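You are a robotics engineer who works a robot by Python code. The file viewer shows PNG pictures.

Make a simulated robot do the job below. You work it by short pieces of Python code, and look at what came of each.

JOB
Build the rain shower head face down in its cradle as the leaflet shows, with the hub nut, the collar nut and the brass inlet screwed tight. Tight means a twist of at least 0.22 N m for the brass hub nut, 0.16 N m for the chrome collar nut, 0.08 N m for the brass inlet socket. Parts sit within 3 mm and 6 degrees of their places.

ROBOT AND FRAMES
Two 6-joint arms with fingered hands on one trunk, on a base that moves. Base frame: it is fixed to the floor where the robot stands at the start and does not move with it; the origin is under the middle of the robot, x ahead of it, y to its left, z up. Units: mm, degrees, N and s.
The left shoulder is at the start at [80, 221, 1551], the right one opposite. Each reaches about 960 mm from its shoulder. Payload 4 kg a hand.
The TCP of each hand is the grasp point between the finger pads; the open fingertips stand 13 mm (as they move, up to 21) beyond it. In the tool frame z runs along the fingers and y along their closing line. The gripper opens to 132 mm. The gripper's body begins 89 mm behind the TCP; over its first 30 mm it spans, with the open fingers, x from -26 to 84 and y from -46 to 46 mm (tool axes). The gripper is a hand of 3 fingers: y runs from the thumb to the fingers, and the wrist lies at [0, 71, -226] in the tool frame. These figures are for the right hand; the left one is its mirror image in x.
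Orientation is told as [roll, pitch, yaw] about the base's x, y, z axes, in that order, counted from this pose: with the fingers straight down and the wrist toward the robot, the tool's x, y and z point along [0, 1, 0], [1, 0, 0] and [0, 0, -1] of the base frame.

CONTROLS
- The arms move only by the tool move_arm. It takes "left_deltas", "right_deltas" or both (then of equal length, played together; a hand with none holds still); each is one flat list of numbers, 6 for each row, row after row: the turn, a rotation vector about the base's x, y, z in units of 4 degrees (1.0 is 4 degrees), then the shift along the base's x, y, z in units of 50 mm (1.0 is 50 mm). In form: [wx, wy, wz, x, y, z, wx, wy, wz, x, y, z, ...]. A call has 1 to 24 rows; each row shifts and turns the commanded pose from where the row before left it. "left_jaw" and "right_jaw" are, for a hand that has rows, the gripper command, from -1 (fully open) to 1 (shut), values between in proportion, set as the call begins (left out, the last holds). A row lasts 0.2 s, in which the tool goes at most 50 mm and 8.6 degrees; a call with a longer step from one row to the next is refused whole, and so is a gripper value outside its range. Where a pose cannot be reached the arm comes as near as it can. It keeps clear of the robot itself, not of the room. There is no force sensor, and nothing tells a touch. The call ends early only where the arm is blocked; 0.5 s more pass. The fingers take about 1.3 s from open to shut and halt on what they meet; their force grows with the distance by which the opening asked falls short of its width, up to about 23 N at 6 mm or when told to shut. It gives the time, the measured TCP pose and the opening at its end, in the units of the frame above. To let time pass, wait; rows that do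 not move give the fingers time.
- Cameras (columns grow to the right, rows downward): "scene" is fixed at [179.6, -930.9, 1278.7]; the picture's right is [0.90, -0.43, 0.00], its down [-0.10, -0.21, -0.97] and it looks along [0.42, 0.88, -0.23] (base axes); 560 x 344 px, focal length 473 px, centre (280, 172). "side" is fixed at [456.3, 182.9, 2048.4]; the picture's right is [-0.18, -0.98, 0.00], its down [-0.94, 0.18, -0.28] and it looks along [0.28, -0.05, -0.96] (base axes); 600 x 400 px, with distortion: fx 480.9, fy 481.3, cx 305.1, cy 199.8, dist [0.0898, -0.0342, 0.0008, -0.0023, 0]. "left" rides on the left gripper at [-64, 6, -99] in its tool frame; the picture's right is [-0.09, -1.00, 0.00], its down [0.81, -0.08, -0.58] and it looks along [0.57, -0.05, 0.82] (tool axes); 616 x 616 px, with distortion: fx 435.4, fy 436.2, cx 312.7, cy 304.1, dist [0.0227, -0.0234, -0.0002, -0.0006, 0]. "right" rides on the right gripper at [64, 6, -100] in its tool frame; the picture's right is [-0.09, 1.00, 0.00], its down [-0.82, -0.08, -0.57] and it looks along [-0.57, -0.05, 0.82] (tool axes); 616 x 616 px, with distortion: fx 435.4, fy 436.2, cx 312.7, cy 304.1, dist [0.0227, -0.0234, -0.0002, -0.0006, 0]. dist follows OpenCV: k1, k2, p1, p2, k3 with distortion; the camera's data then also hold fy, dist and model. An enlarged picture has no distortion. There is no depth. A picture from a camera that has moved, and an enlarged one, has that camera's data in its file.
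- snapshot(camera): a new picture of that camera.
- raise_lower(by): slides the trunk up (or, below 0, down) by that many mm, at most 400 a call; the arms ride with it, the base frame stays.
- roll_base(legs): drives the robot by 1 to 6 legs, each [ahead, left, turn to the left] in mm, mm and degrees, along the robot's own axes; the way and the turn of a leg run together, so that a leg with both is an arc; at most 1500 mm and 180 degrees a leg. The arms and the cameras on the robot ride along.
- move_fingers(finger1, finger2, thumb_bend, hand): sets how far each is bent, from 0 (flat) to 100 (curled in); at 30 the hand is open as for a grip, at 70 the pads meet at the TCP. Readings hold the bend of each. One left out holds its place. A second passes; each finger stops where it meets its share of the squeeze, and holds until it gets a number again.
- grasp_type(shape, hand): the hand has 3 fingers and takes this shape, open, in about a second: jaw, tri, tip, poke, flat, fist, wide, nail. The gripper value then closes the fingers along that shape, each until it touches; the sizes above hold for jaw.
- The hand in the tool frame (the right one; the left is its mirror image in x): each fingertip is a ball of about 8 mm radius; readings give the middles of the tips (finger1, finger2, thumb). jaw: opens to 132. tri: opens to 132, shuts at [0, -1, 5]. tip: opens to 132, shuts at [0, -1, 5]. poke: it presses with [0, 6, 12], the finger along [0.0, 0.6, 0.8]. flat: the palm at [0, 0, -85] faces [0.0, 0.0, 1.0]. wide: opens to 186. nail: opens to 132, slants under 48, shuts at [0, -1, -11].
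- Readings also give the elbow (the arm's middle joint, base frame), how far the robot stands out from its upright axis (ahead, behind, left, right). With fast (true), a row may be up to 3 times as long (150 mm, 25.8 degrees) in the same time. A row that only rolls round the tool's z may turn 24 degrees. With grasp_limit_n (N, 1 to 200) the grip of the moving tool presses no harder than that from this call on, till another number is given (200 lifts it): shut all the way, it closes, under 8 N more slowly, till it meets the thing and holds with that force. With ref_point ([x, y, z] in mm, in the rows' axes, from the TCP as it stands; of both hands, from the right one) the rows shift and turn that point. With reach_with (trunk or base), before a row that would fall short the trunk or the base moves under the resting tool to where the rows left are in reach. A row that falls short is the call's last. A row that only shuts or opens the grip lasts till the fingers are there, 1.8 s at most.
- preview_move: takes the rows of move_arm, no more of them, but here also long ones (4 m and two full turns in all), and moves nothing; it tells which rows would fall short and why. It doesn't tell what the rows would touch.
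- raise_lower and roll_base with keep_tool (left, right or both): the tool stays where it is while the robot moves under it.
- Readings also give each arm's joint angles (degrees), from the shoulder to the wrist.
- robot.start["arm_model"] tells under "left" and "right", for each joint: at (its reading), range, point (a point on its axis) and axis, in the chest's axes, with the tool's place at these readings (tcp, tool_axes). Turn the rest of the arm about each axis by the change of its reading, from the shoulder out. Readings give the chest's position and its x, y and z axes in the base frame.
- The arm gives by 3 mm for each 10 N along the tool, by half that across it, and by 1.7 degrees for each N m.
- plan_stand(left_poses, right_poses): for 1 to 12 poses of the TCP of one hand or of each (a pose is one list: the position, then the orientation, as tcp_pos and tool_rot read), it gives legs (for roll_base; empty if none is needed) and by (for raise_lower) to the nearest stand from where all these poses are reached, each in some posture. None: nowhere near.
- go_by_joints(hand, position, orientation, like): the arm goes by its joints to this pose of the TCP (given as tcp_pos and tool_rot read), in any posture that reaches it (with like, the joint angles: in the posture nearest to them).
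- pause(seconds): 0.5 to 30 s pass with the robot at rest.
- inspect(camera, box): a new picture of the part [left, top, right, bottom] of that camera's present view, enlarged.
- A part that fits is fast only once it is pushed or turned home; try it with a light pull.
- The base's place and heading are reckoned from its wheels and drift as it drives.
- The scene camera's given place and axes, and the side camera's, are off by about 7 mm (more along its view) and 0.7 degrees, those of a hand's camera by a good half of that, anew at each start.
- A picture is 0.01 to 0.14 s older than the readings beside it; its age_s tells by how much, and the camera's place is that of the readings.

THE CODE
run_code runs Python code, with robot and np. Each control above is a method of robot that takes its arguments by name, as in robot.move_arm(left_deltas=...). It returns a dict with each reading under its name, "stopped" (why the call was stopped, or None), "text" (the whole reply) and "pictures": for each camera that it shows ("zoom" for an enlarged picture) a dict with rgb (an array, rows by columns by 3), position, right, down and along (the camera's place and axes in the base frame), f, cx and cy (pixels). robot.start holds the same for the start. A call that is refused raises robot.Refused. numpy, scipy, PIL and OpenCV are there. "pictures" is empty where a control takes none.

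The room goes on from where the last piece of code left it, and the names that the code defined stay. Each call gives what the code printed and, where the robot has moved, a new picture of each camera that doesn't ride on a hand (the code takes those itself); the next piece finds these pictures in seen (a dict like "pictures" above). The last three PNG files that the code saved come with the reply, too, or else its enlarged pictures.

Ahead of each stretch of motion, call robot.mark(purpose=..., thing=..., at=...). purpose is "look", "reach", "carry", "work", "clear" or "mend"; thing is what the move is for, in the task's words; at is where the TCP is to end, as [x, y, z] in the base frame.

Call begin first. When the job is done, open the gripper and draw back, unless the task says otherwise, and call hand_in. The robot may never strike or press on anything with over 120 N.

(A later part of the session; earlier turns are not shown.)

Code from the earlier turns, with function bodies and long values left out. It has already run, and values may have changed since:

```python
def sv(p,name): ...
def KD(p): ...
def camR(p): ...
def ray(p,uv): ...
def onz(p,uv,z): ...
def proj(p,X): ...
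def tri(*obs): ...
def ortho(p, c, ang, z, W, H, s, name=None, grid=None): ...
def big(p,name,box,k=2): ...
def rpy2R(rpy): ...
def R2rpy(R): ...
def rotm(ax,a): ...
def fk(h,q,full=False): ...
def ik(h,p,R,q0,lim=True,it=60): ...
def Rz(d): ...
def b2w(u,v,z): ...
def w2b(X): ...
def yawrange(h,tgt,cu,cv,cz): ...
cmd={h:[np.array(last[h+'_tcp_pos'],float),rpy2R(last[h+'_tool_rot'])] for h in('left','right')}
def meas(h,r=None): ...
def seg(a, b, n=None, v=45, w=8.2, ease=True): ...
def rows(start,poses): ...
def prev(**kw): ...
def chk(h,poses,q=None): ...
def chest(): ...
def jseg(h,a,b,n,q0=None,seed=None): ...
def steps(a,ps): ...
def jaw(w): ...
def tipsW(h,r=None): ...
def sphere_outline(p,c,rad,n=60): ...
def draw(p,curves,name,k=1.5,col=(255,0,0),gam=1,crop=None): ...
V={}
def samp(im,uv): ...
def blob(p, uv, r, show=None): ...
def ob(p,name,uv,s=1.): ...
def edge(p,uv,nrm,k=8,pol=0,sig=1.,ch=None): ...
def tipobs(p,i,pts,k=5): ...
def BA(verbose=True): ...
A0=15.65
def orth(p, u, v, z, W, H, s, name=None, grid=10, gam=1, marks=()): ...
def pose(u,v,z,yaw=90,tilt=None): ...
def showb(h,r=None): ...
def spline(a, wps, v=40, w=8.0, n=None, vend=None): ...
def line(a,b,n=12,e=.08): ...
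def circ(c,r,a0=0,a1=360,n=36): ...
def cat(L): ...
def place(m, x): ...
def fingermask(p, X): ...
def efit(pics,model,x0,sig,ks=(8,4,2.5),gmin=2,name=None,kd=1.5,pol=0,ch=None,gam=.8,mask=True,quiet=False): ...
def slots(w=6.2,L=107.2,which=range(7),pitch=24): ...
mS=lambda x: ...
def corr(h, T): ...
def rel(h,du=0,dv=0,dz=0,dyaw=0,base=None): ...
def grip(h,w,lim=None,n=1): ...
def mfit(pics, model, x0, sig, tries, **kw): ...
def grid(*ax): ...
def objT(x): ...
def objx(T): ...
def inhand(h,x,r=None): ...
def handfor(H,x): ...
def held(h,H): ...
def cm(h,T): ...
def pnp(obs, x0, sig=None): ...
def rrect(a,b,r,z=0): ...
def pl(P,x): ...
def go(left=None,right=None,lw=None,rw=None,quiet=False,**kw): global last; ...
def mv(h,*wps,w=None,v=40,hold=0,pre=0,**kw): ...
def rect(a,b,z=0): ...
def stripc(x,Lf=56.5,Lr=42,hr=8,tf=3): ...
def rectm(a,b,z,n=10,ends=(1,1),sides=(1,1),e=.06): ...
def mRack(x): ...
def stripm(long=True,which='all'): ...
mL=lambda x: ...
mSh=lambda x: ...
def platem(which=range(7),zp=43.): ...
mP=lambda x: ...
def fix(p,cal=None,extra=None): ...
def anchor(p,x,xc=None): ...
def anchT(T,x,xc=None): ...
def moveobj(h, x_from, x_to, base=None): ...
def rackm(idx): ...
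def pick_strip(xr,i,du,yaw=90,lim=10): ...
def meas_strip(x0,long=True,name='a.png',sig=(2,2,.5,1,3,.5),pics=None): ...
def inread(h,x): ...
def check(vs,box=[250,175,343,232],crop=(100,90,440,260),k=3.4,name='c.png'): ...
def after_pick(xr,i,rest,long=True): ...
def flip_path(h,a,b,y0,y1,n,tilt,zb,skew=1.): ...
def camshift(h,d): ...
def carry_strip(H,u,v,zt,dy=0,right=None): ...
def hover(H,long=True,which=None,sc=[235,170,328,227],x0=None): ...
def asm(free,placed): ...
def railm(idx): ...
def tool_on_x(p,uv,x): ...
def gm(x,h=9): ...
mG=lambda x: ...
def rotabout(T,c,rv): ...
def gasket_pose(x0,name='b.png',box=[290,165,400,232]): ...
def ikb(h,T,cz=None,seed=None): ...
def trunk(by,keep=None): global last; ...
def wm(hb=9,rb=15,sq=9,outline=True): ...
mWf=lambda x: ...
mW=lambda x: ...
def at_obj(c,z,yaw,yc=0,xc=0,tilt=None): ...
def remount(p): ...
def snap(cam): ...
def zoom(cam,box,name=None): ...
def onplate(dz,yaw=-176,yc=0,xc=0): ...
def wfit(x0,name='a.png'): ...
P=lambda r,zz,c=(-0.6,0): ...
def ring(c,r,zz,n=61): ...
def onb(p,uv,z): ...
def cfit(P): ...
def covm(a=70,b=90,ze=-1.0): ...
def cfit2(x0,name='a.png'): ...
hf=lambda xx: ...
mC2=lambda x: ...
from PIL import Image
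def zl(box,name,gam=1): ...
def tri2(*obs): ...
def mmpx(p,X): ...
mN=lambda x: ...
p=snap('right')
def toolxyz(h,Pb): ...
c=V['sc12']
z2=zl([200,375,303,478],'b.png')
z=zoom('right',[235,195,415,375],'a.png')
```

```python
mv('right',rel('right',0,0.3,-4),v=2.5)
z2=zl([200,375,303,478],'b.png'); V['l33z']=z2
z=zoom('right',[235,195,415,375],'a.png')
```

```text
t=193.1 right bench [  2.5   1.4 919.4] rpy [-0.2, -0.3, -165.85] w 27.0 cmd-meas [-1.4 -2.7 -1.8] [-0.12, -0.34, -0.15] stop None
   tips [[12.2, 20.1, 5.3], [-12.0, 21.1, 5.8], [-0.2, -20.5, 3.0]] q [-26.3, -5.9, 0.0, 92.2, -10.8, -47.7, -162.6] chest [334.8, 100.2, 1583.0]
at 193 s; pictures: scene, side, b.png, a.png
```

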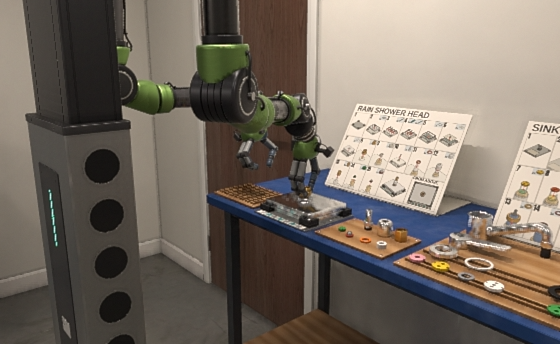

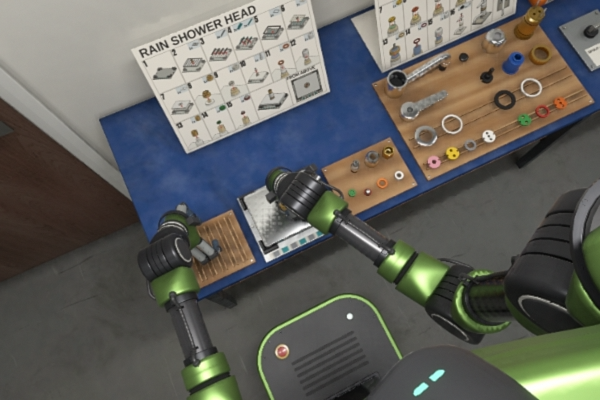

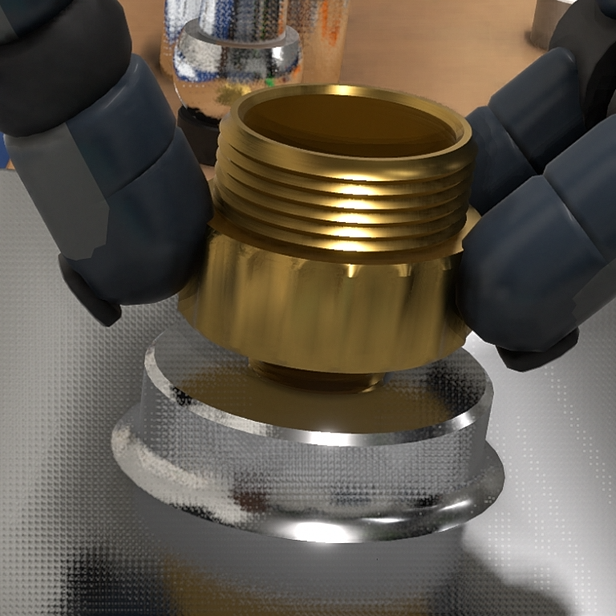

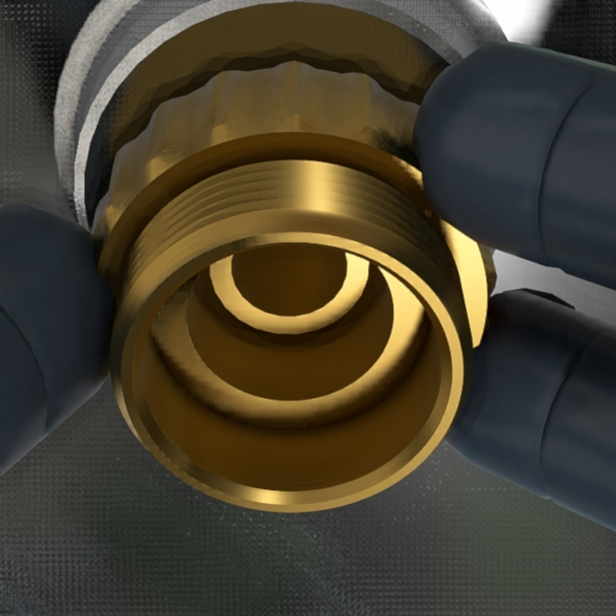

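```python
from scipy.spatial.transform import Rotation as Rot
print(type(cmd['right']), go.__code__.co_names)
def byaw(T):
    y=T[1][:,1]; return (np.degrees(np.arctan2(y[1],y[0]))-A0d)
A0d=np.degrees(A0) if abs(A0)<1 else A0
print(A0,byaw(cmd['right']))
def turn_poses(T,axw,dyaw,dz=0,step=15,ease=True):
    n=max(2,int(np.ceil(abs(dyaw)/step))+1)
    s=np.arange(1,n+1)/n
    if ease:
        wts=np.ones(n); wts[0]=wts[-1]=0.5; s=np.cumsum(wts)/wts.sum()
    out=[]
    for k in s:
        R=Rot.from_rotvec([0,0,np.radians(dyaw*k)]).as_matrix()
        c=np.array([axw[0],axw[1],T[0][2]])
        out.append([c+R@(T[0]-c)+np.array([0,0,dz*k]),R@T[1]])
    return out
T=cmd['right']; AX=T[0]+T[1]@np.array([-0.3,0.7,0]); print(w2b(AX))
ps=turn_poses(T,AX,-124,-0.6,15)
print(len(ps)); print(chk('right',ps))
```

```text
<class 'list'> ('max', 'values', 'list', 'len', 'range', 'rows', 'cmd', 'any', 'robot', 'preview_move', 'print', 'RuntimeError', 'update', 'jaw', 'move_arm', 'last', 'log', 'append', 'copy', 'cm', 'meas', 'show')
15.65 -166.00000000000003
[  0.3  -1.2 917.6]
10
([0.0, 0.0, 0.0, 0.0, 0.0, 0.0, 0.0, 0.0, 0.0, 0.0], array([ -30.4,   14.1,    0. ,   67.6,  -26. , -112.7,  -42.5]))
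at 193 s; pictures: none, as the robot has not moved
```

```python
robot.mark(purpose='work',thing='brass hub nut',at=list(map(float,b2w(0,0,918))))
go(right=ps)
z2=zl([200,375,303,478],'b.png'); V['l34z']=z2
z=zoom('right',[235,195,415,375],'a.png')
c=zoom('scene',[280,170,330,201],'c.png')
```

```text
t=195.7 right bench [  1.5  -0.1 920. ] rpy [-0.2, 0.0, 70.15] w 26.6 cmd-meas [-1.7 -1.6 -3. ] [0.07, 0.19, -0.15] stop None
   tips [[12.1, 19.6, 3.8], [-11.5, 19.4, 5.3], [0.1, -21.9, 4.4]] q [-30.7, 13.2, 0.0, 69.5, -26.2, -113.3, -42.6] chest [334.5, 101.0, 1582.8]
at 196 s; pictures: scene, side, b.png, a.png, c.png
```

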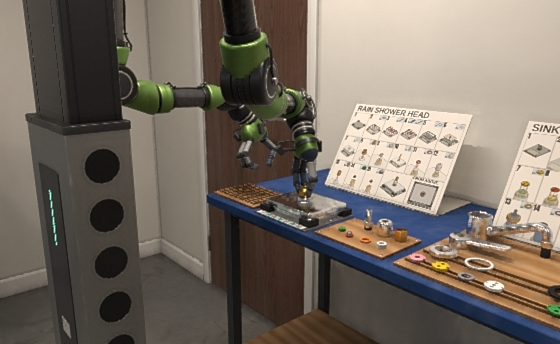

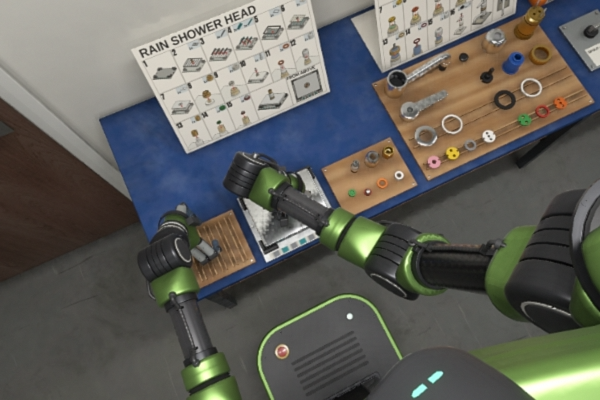

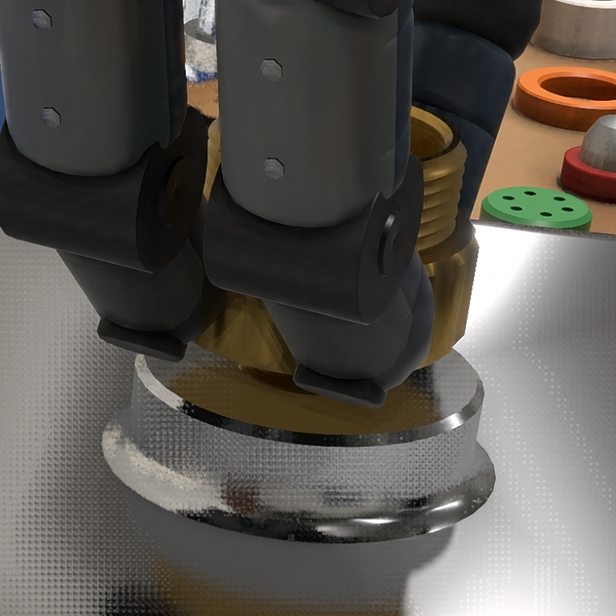

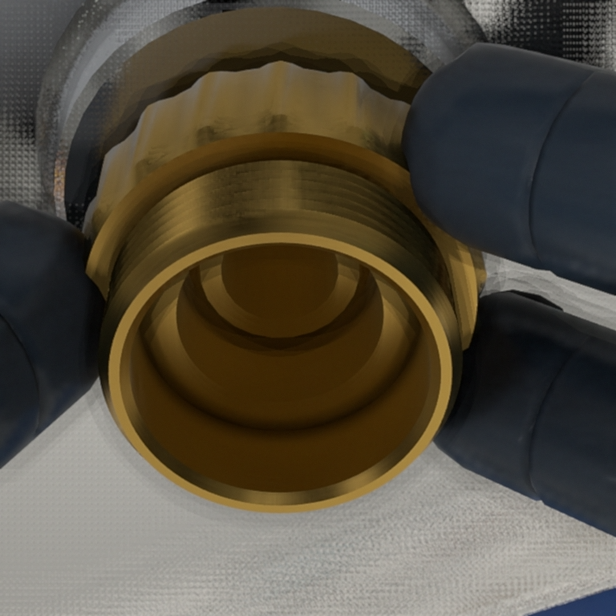

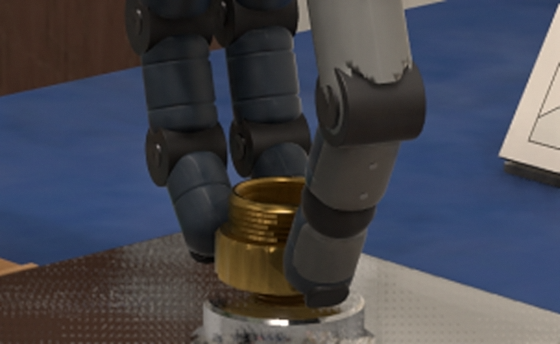

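```python
AXB=np.array([0.4,-1.1]); 
def Tax(yaw,z,yc=0.8,xc=-0.2): return at_obj(tuple(AXB),z,yaw,yc=yc,xc=xc)
def sweep(y0,y1,z0,z1,step=20,**k):
    n=max(2,int(np.ceil(abs(y1-y0)/step))+1); w=np.ones(n); w[0]=w[-1]=0.5; s=np.cumsum(w)/w.sum()
    return [Tax(y0+(y1-y0)*t,z0+(z1-z0)*t,**k) for t in s]
def stroke(z,pitch,wopen,lim,ya=196,yb=70,step=20,**k):
    T=cmd['right']; y0=byaw(T)%360; z0=T[0][2]
    go(right=[T]+sweep(y0,ya,z0,z,22,**k),rw=wopen,quiet=True)
    T=cmd['right']; z1=z-pitch*(ya-yb)/360
    go(right=[T]+sweep(ya,yb,z,z1,step,**k),rw=0,grasp_limit_n=lim)
    return z1
print(w2b(Tax(70,917)[0]),w2b(cmd['right'][0]))
zn=918.0
ims=[]
for i in range(3):
    zn=stroke(zn,1.5,42,16)
    z=zoom('right',[235,195,415,375]); ims.append(z['rgb'])
Image.fromarray(np.hstack(ims)).save('a.png')
c=zoom('scene',[280,170,330,201],'c.png')
```

```text
[ -0.1  -1.8 917. ] [ -0.2  -1.7 917. ]
t=202.0 right bench [ -0.6  -0.6 916.2] rpy [-0.3, 0.0, 70.25] w 25.3 cmd-meas [ 0.6 -1.2  1.3] [0.1, 0.28, -0.25] stop None
   tips [[11.5, 20.4, 4.9], [-11.7, 21.7, 4.8], [0.4, -20.9, 3.2]] q [-30.7, 13.0, 0.0, 69.5, -26.3, -113.1, -42.6] chest [334.4, 101.3, 1582.8]
t=208.3 right bench [ -0.8  -0.  918.5] rpy [-0.2, 0.0, 70.05] w 26.5 cmd-meas [ 0.7 -1.8 -1.5] [0.07, 0.19, -0.05] stop None
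   tips [[11.9, 20.1, 4.8], [-11.8, 20.1, 5.0], [-0.1, -20.9, 2.2]] q [-30.6, 13.2, 0.0, 69.1, -26.2, -113.1, -42.4] chest [335.3, 102.2, 1583.2]
t=214.6 right bench [ -0.1   0.3 917.4] rpy [-0.1, 0.1, 70.05] w 27.7 cmd-meas [-0.  -2.1 -1. ] [0.13, 0.06, -0.05] stop None
   tips [[12.3, 20.9, 4.6], [-12.9, 19.8, 6.1], [0.4, -22.3, 2.8]] q [-30.6, 13.2, 0.0, 69.1, -26.1, -113.0, -42.3] chest [335.2, 102.4, 1583.2]
at 215 s; pictures: scene, side, a.png, c.png
```

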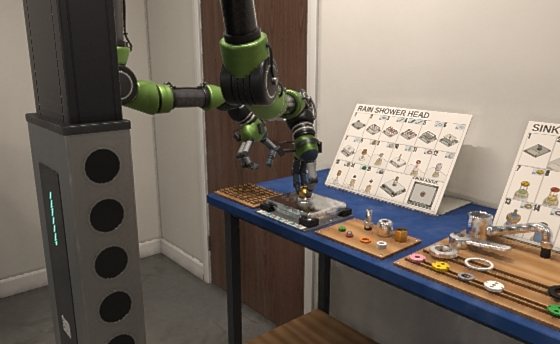

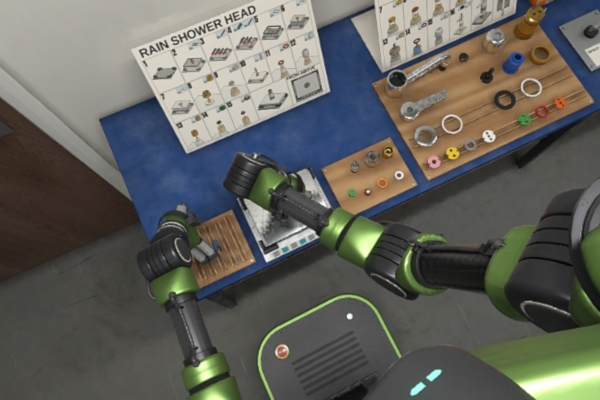

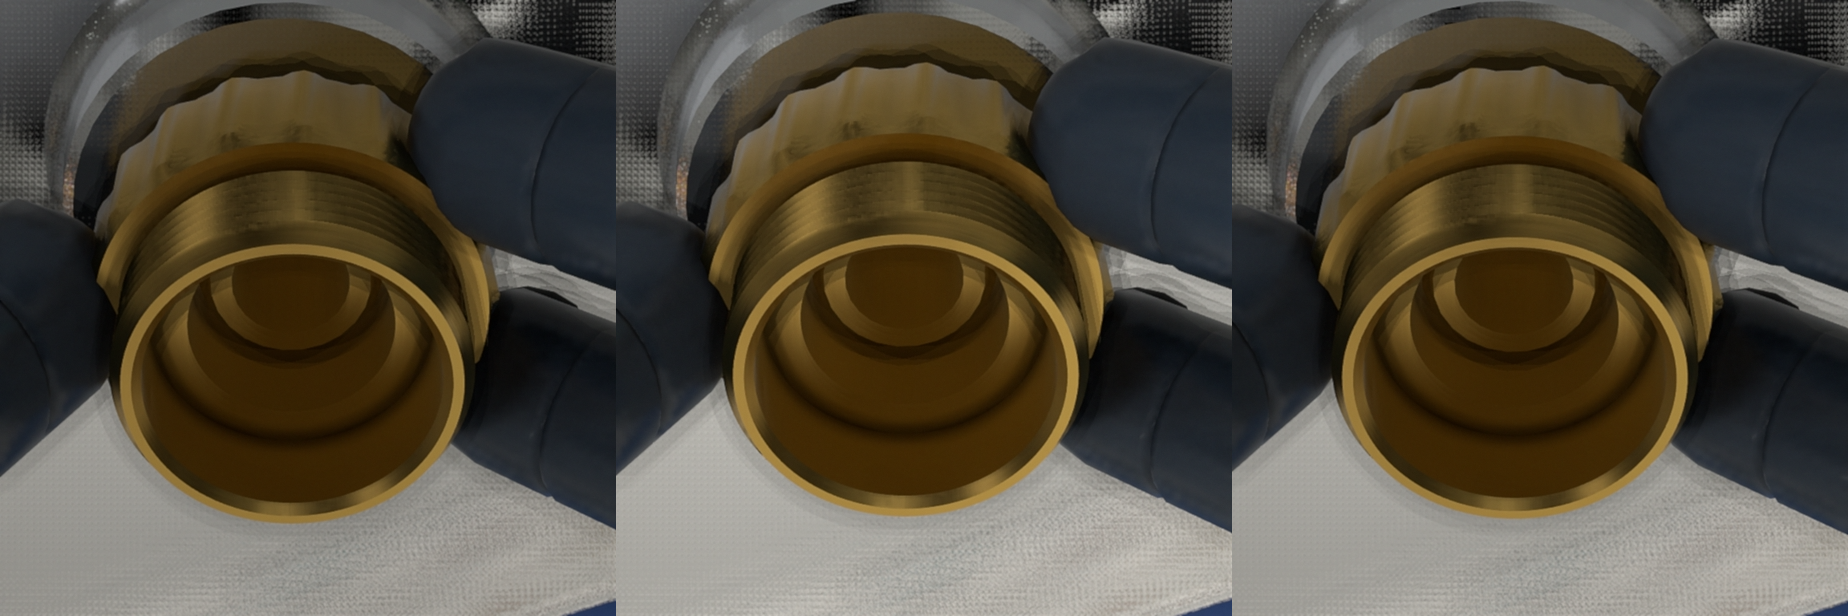

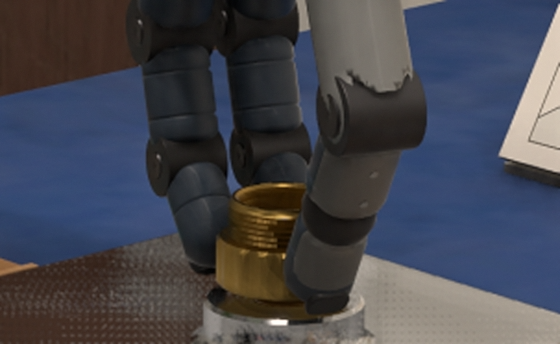

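```python
ims=[];ims2=[]
for i in range(6):
    zn=stroke(zn,1.5,42,16,step=22)
    if i>=3:
        z=zoom('right',[235,195,415,375]); ims.append(z['rgb'])
        c=zoom('scene',[290,180,322,200]); ims2.append(c['rgb'])
Image.fromarray(np.hstack(ims)).save('a.png'); Image.fromarray(np.hstack(ims2)).save('c.png')
z2=zl([200,375,303,478],'b.png'); print(zn)
```

```text
t=220.9 right bench [  0.5  -0.2 916.3] rpy [0.0, 0.2, 70.25] w 28.4 cmd-meas [-0.6 -1.6 -0.4] [0.19, -0.07, -0.25] stop None
   tips [[11.9, 20.7, 5.5], [-12.0, 19.9, 3.9], [0.4, -22.0, 3.1]] q [-30.6, 13.4, 0.0, 68.8, -26.1, -112.9, -42.6] chest [335.4, 102.4, 1583.2]
t=227.0 right bench [ -0.3  -0.5 914.2] rpy [-0.3, 0.1, 70.35] w 27.1 cmd-meas [ 0.2 -1.3  1.2] [0.2, 0.25, -0.35] stop None
   tips [[12.3, 19.3, 4.9], [-11.5, 20.8, 4.7], [-0.3, -20.3, 2.7]] q [-30.8, 13.1, 0.0, 69.0, -26.3, -112.8, -42.3] chest [335.6, 102.3, 1583.2]
t=233.4 right bench [ -1.2   0.5 915.5] rpy [-0.4, -0.0, 70.25] w 26.7 cmd-meas [ 1.2 -2.3 -0.6] [0.14, 0.38, -0.25] stop None
   tips [[12.1, 20.0, 4.8], [-12.8, 20.6, 5.1], [0.5, -21.9, 2.6]] q [-30.8, 13.0, 0.0, 69.1, -26.2, -112.7, -42.2] chest [336.0, 102.7, 1582.4]
t=239.5 right bench [ -1.7   0.7 914.3] rpy [-0.1, 0.1, 70.15] w 26.8 cmd-meas [ 1.7 -2.5  0. ] [0.13, 0.06, -0.15] stop None
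   tips [[12.1, 19.8, 5.5], [-11.5, 19.9, 4.9], [0.5, -22.1, 3.7]] q [-30.6, 13.2, 0.0, 68.8, -26.1, -112.7, -42.4] chest [334.0, 102.6, 1583.3]
t=245.6 right bench [ -1.4  -0.1 914.2] rpy [0.0, -0.1, 70.35] w 25.5 cmd-meas [ 1.4 -1.6 -0.4] [-0.09, 0.03, -0.35] stop None
   tips [[12.4, 19.4, 5.1], [-12.4, 21.3, 5.5], [-0.3, -21.3, 3.9]] q [-30.6, 13.1, 0.0, 68.8, -26.0, -112.5, -42.5] chest [335.3, 101.0, 1583.3]
t=251.6 right bench [ -1.1   0.9 912.6] rpy [-0.4, -0.1, 70.35] w 26.4 cmd-meas [ 1.1 -2.7  0.7] [0.04, 0.41, -0.35] stop None
   tips [[12.4, 19.2, 5.1], [-11.6, 21.2, 5.6], [0.3, -20.8, 2.9]] q [-30.8, 13.0, 0.0, 68.9, -26.2, -112.4, -42.2] chest [334.8, 103.2, 1583.2]
913.2750000000002
at 252 s; pictures: scene, side, a.png, c.png, b.png
```

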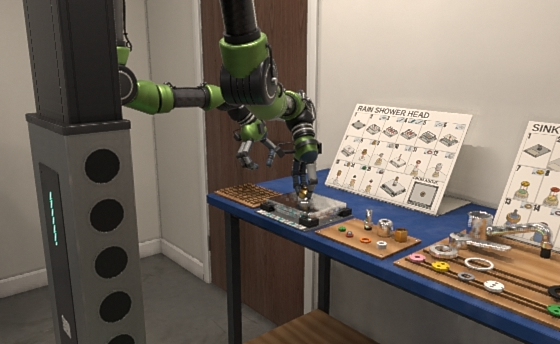

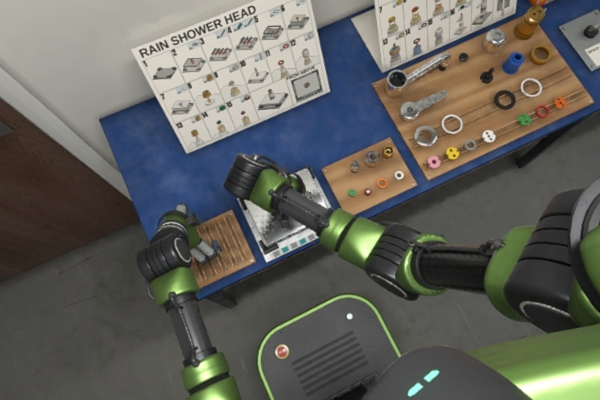

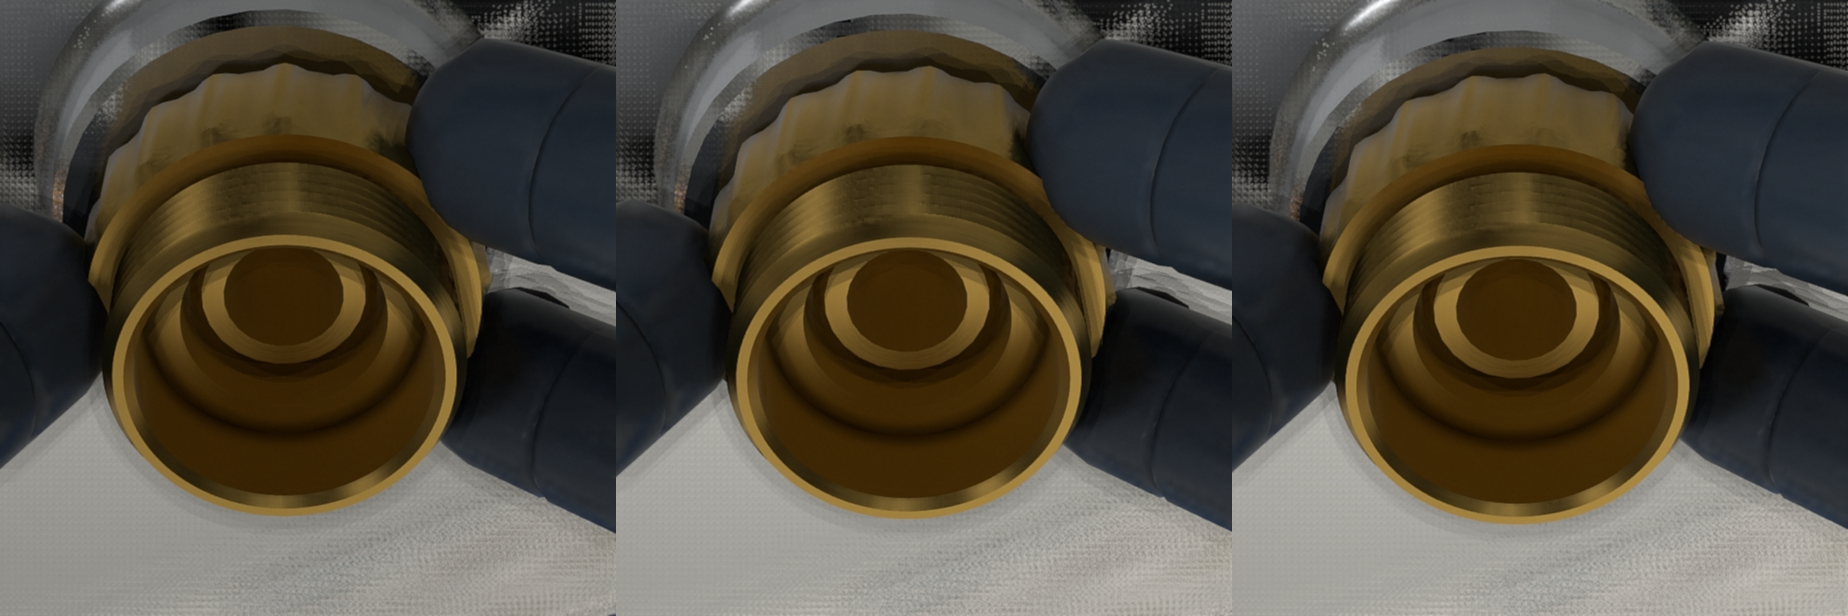

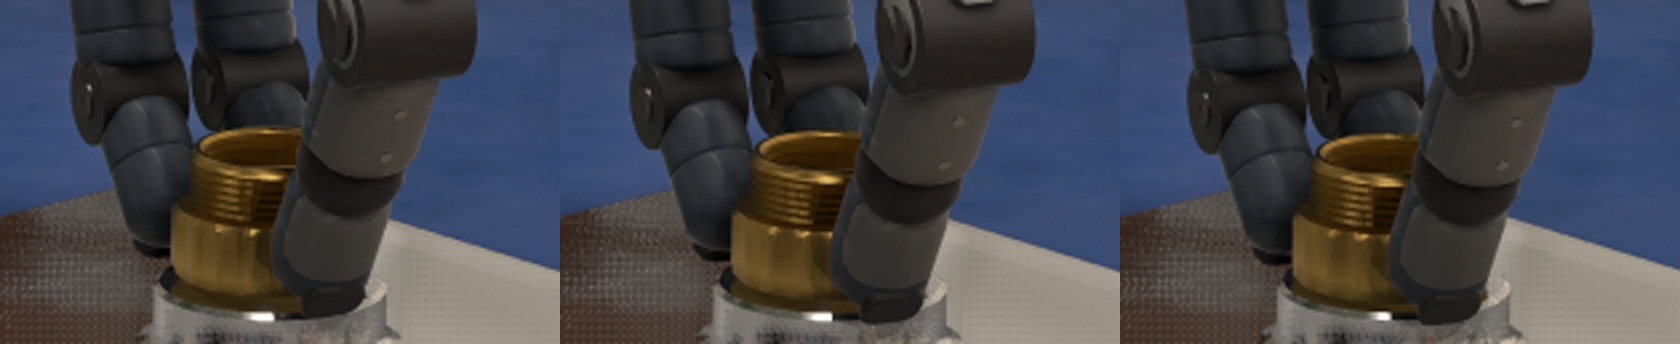

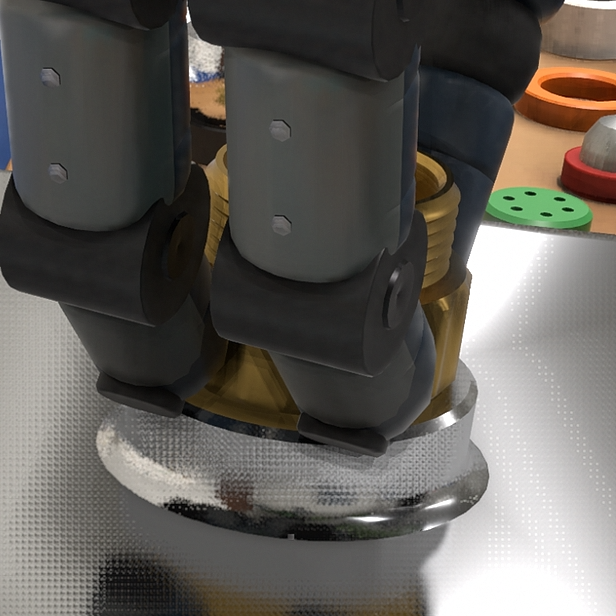

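```python
def stroke2(z,pitch,wopen,lim,ya=196,yb=70,step=15,box=[235,195,415,375],**k):
    T=cmd['right']; y0=byaw(T)%360; z0=T[0][2]
    go(right=[T]+sweep(y0,ya,z0,z,22,**k),rw=wopen,quiet=True)
    T=cmd['right']; z1=z-pitch*(ya-yb)/360
    go(right=[T],rw=0,grasp_limit_n=lim)
    a=zoom('right',box)
    go(right=sweep(ya,yb,z,z1,step,**k))
    b=zoom('right',box)
    Image.fromarray(np.hstack([a['rgb'],b['rgb']])).save('a.png')
    return z1
zn=stroke2(zn+0.2,1.5,42,200)
c=zoom('scene',[290,180,322,200],'c.png')
```

```text
t=256.2 right bench [  1.3   1.4 912.7] rpy [-0.2, 0.0, -163.85] w 27.7 cmd-meas [-0.1 -2.5  0.8] [-0.19, -0.06, -0.15] stop None
   tips [[11.7, 20.2, 3.8], [-12.0, 19.6, 5.3], [-1.0, -22.3, 3.6]] q [-26.0, -6.0, 0.0, 91.2, -9.3, -45.9, -165.4] chest [335.1, 102.0, 1584.1]
t=258.8 right bench [ -1.1  -0.4 912.8] rpy [-0.1, -0.1, 70.35] w 27.1 cmd-meas [ 1.  -1.3  0.2] [-0.06, 0.13, -0.35] stop None
   tips [[11.4, 19.0, 4.5], [-12.0, 19.6, 5.3], [0.0, -21.1, 3.3]] q [-30.6, 13.0, 0.0, 68.7, -26.0, -112.3, -42.4] chest [335.2, 102.4, 1584.1]
at 259 s; pictures: scene, side, a.png, c.png
```

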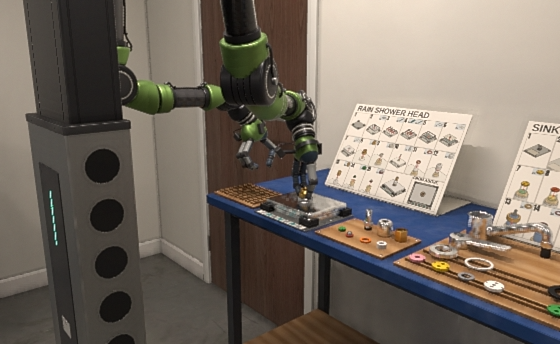

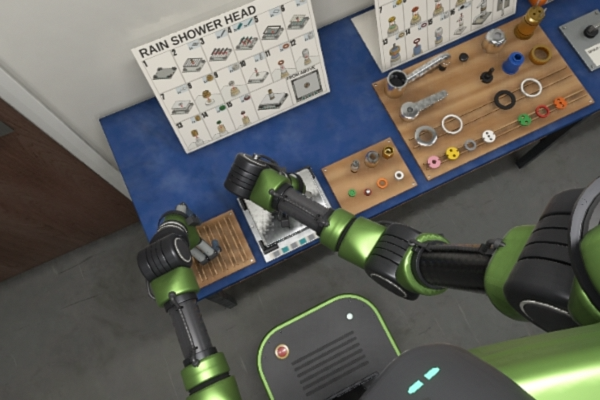

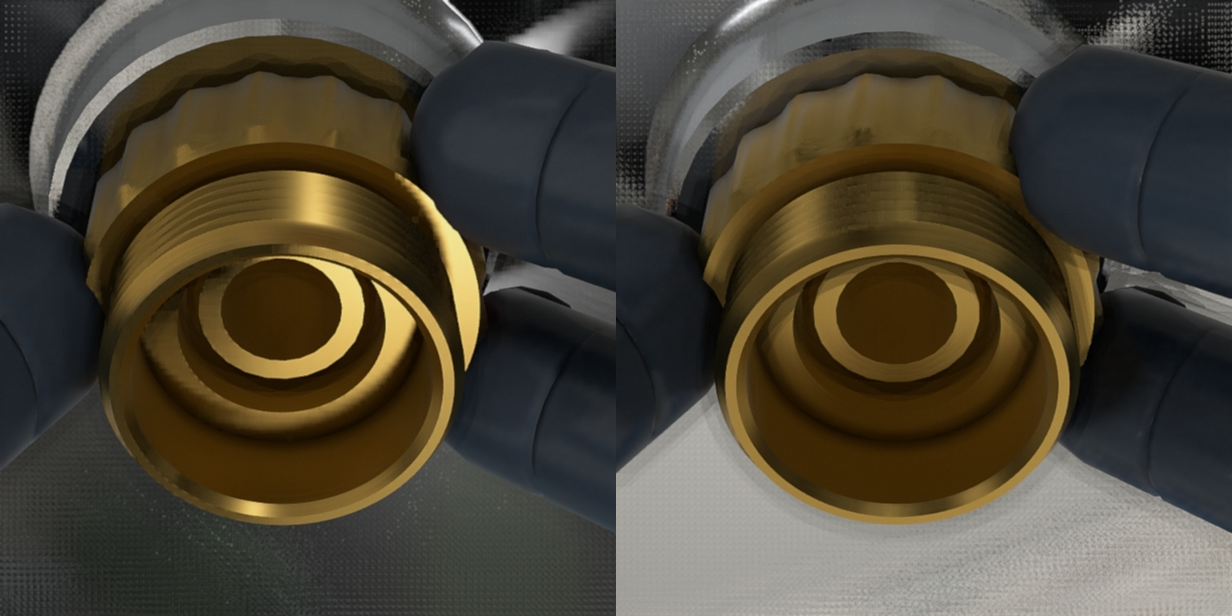

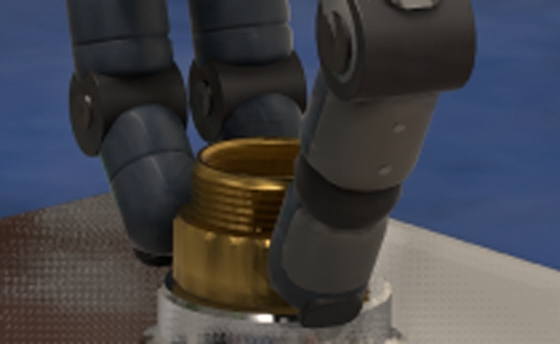

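```python
zn=stroke2(zn+0.2,1.0,42,200)
c=zoom('scene',[290,180,322,200],'c.png')
```

```text
t=263.8 right bench [  1.    0.8 913.1] rpy [-0.1, -0.1, -163.85] w 25.5 cmd-meas [ 0.2 -1.9  0.1] [-0.07, -0.12, -0.15] stop None
   tips [[11.7, 21.3, 5.1], [-12.4, 20.9, 5.3], [0.5, -20.1, 2.7]] q [-26.0, -6.0, 0.0, 91.1, -9.2, -46.0, -165.4] chest [335.2, 101.9, 1584.1]
t=266.6 right bench [ -7.9   1.5 914.5] rpy [0.2, 0.0, 70.75] w 22.9 cmd-meas [ 7.9 -3.3 -1.7] [-0.07, -0.19, -0.75] stop None
   tips [[11.2, 11.8, 3.1], [-12.4, 23.3, 5.6], [0.8, -16.1, 2.0]] q [-31.0, 12.7, 0.0, 69.3, -26.0, -112.8, -42.8] chest [332.0, 102.0, 1583.0]
at 267 s; pictures: scene, side, a.png, c.png
```

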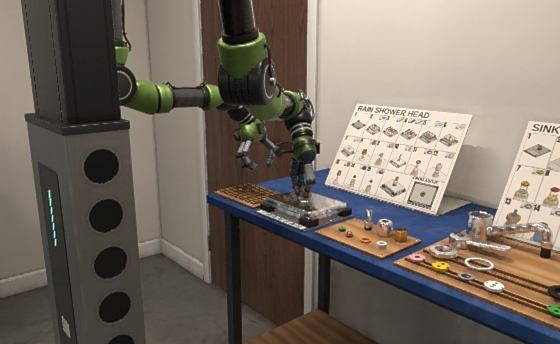

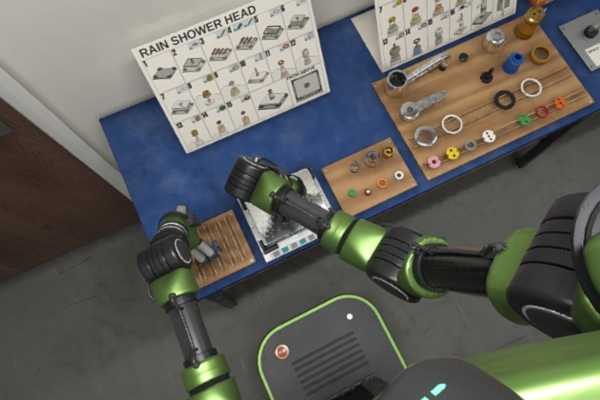

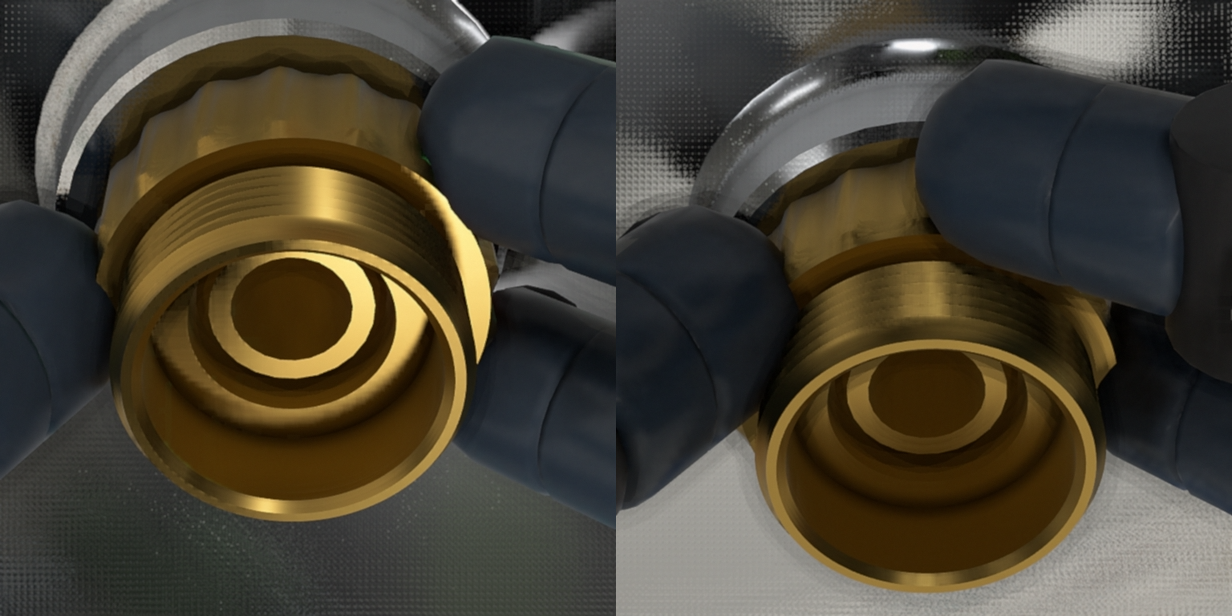

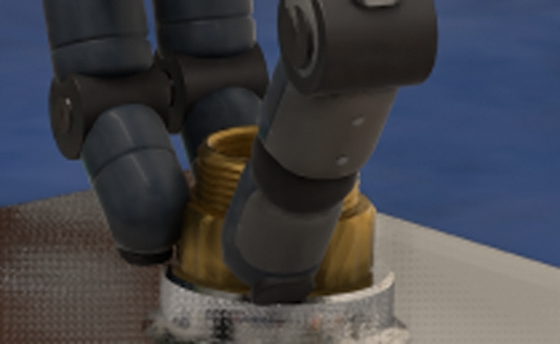

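```python
c=zoom('scene',[255,165,355,229],'c.png'); s=zoom('side',[232,160,347,268],'b.png'); z1=zl([120,230,420,530],'a.png',0.8)
```

```text
at 267 s; pictures: c.png, b.png, a.png
```

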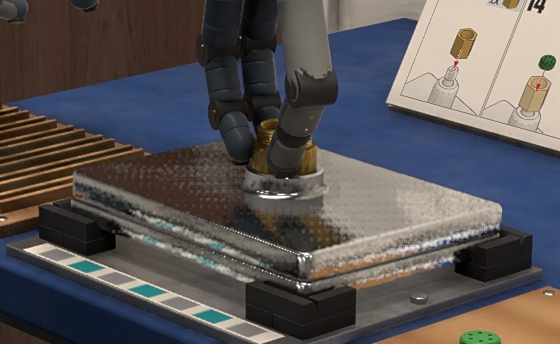

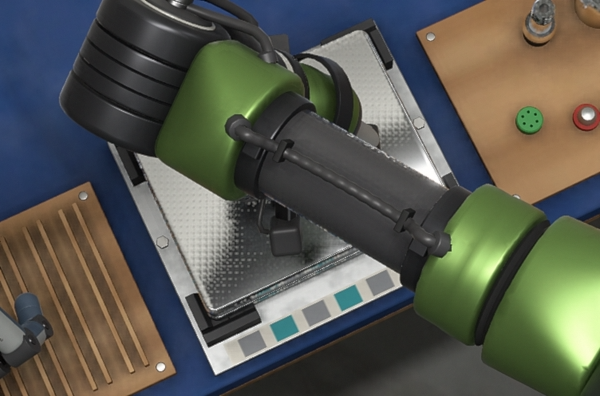

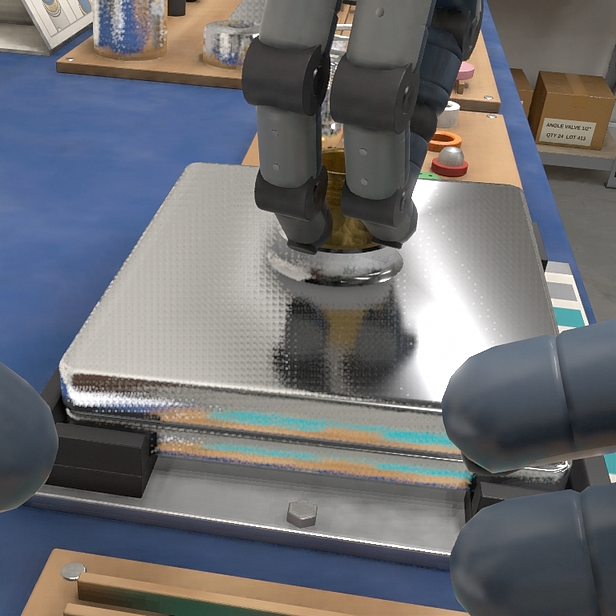

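```python
robot.mark(purpose='mend',thing='shower head in its cradle',at=list(map(float,b2w(-6,0,913))))
mv('right',rel('right',-6.5,1.5,0),v=2.5)
c=zoom('scene',[255,165,355,229],'b.png')
T=cmd['right']
go(right=[T,Tax(70,913)] if False else [T],rw=44)
c=zoom('scene',[255,165,355,229],'c.png'); z=zoom('right',[235,195,415,375],'a.png')
```

```text
t=267.6 right bench [ -7.9   1.7 914.3] rpy [0.1, 0.0, 70.45] w 23.2 cmd-meas [ 1.3 -2.  -1.5] [-0.03, -0.09, -0.45] stop None
   tips [[12.6, 12.4, 2.7], [-12.4, 23.3, 5.6], [-0.4, -15.4, 1.6]] q [-31.2, 12.3, 0.0, 69.8, -25.8, -113.1, -42.2] chest [334.3, 101.7, 1584.1]
t=269.5 right bench [ -8.6   2.3 913.8] rpy [0.1, 0.1, 70.45] w 44.2 cmd-meas [ 2.1 -2.6 -1. ] [0.06, -0.13, -0.45] stop None
   tips [[12.5, 30.8, 4.9], [-13.2, 29.4, 5.2], [0.3, -30.6, 4.0]] q [-31.2, 12.5, 0.0, 69.4, -25.8, -113.0, -42.1] chest [336.5, 102.0, 1583.0]
at 270 s; pictures: scene, side, b.png, c.png, a.png
```

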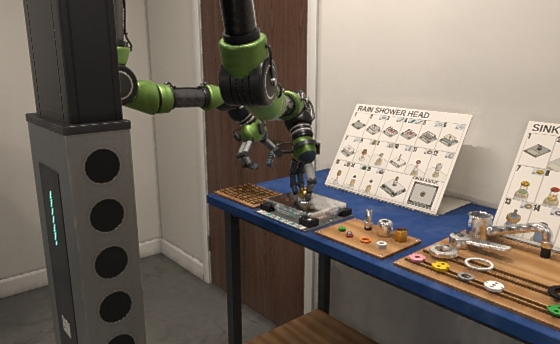

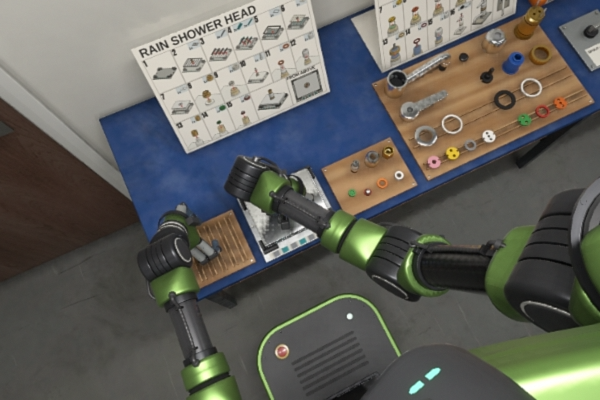

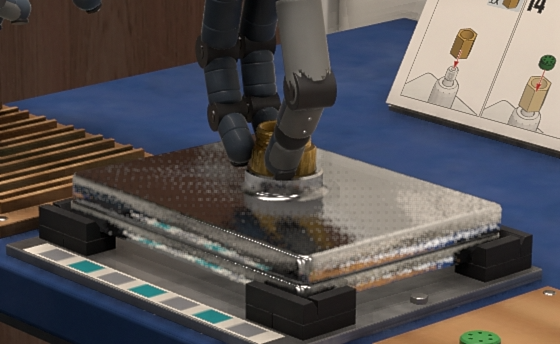

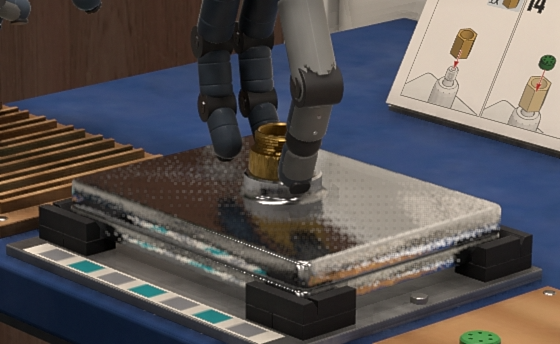

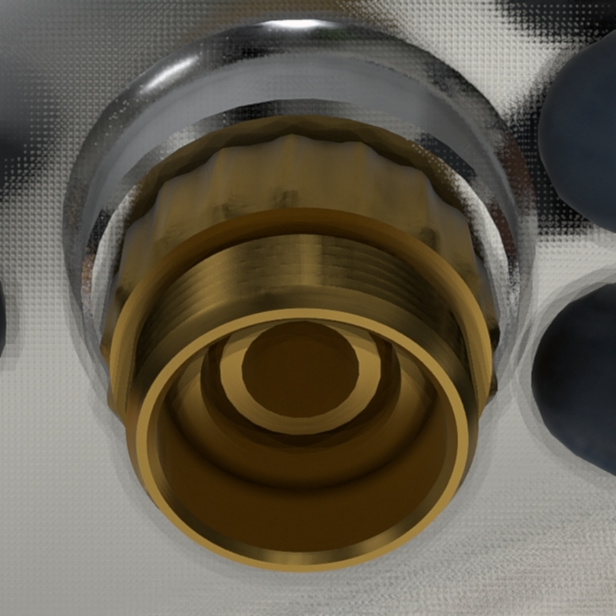

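```python
robot.mark(purpose='work',thing='brass hub nut',at=list(map(float,b2w(0,0,913))))
AXB=np.array([0.8,-1.2])
go(right=spline(cmd['right'],[Tax(92,912.6)],v=4,w=8),quiet=True)
T=cmd['right']; go(right=[T],rw=0,grasp_limit_n=200)
box=[235,195,415,375]
a=zoom('right',box); pa_=snap('right')
go(right=sweep(92,78,912.6,912.2,5))
b=zoom('right',box); pb_=snap('right')
T=cmd['right']; go(right=[T],rw=44)
c_=zoom('right',box); pc_=snap('right')
Image.fromarray(np.hstack([a['rgb'],b['rgb'],c_['rgb']])).save('a.png')
Image.fromarray(np.hstack([pa_['rgb'],pb_['rgb'],pc_['rgb']])).save('b.png')
c=zoom('scene',[255,165,355,229],'c.png')
```

```text
t=272.4 right bench [  1.2  -0.7 912.6] rpy [0.1, -0.1, 92.45] w 27.4 cmd-meas [-0.6 -1.3  0. ] [-0.1, -0.1, -0.45] stop None
   tips [[12.1, 21.3, 5.1], [-12.0, 21.9, 5.4], [-1.0, -20.9, 2.9]] q [-32.7, 9.8, 0.0, 72.9, -34.4, -103.3, -61.0] chest [336.7, 101.7, 1583.0]
t=273.7 right bench [ -1.7  -0.3 913. ] rpy [0.1, 0.0, 78.65] w 27.1 cmd-meas [ 2.1 -1.7 -0.8] [-0.02, -0.1, -0.65] stop None
   tips [[11.3, 20.2, 4.5], [-12.0, 21.9, 5.4], [0.4, -20.2, 2.8]] q [-31.6, 12.0, 0.0, 70.0, -29.6, -109.4, -49.5] chest [334.5, 101.4, 1583.4]
t=275.0 right bench [ -0.2  -0.4 911.3] rpy [-0.2, 0.1, 78.05] w 44.3 cmd-meas [ 0.6 -1.5  0.9] [0.14, 0.17, -0.05] stop None
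   tips [[12.1, 30.1, 4.8], [-11.8, 29.8, 4.4], [0.0, -30.6, 3.3]] q [-31.6, 12.2, 0.0, 69.7, -29.7, -109.4, -49.0] chest [335.1, 101.6, 1583.3]
at 275 s; pictures: scene, side, a.png, b.png, c.png
```

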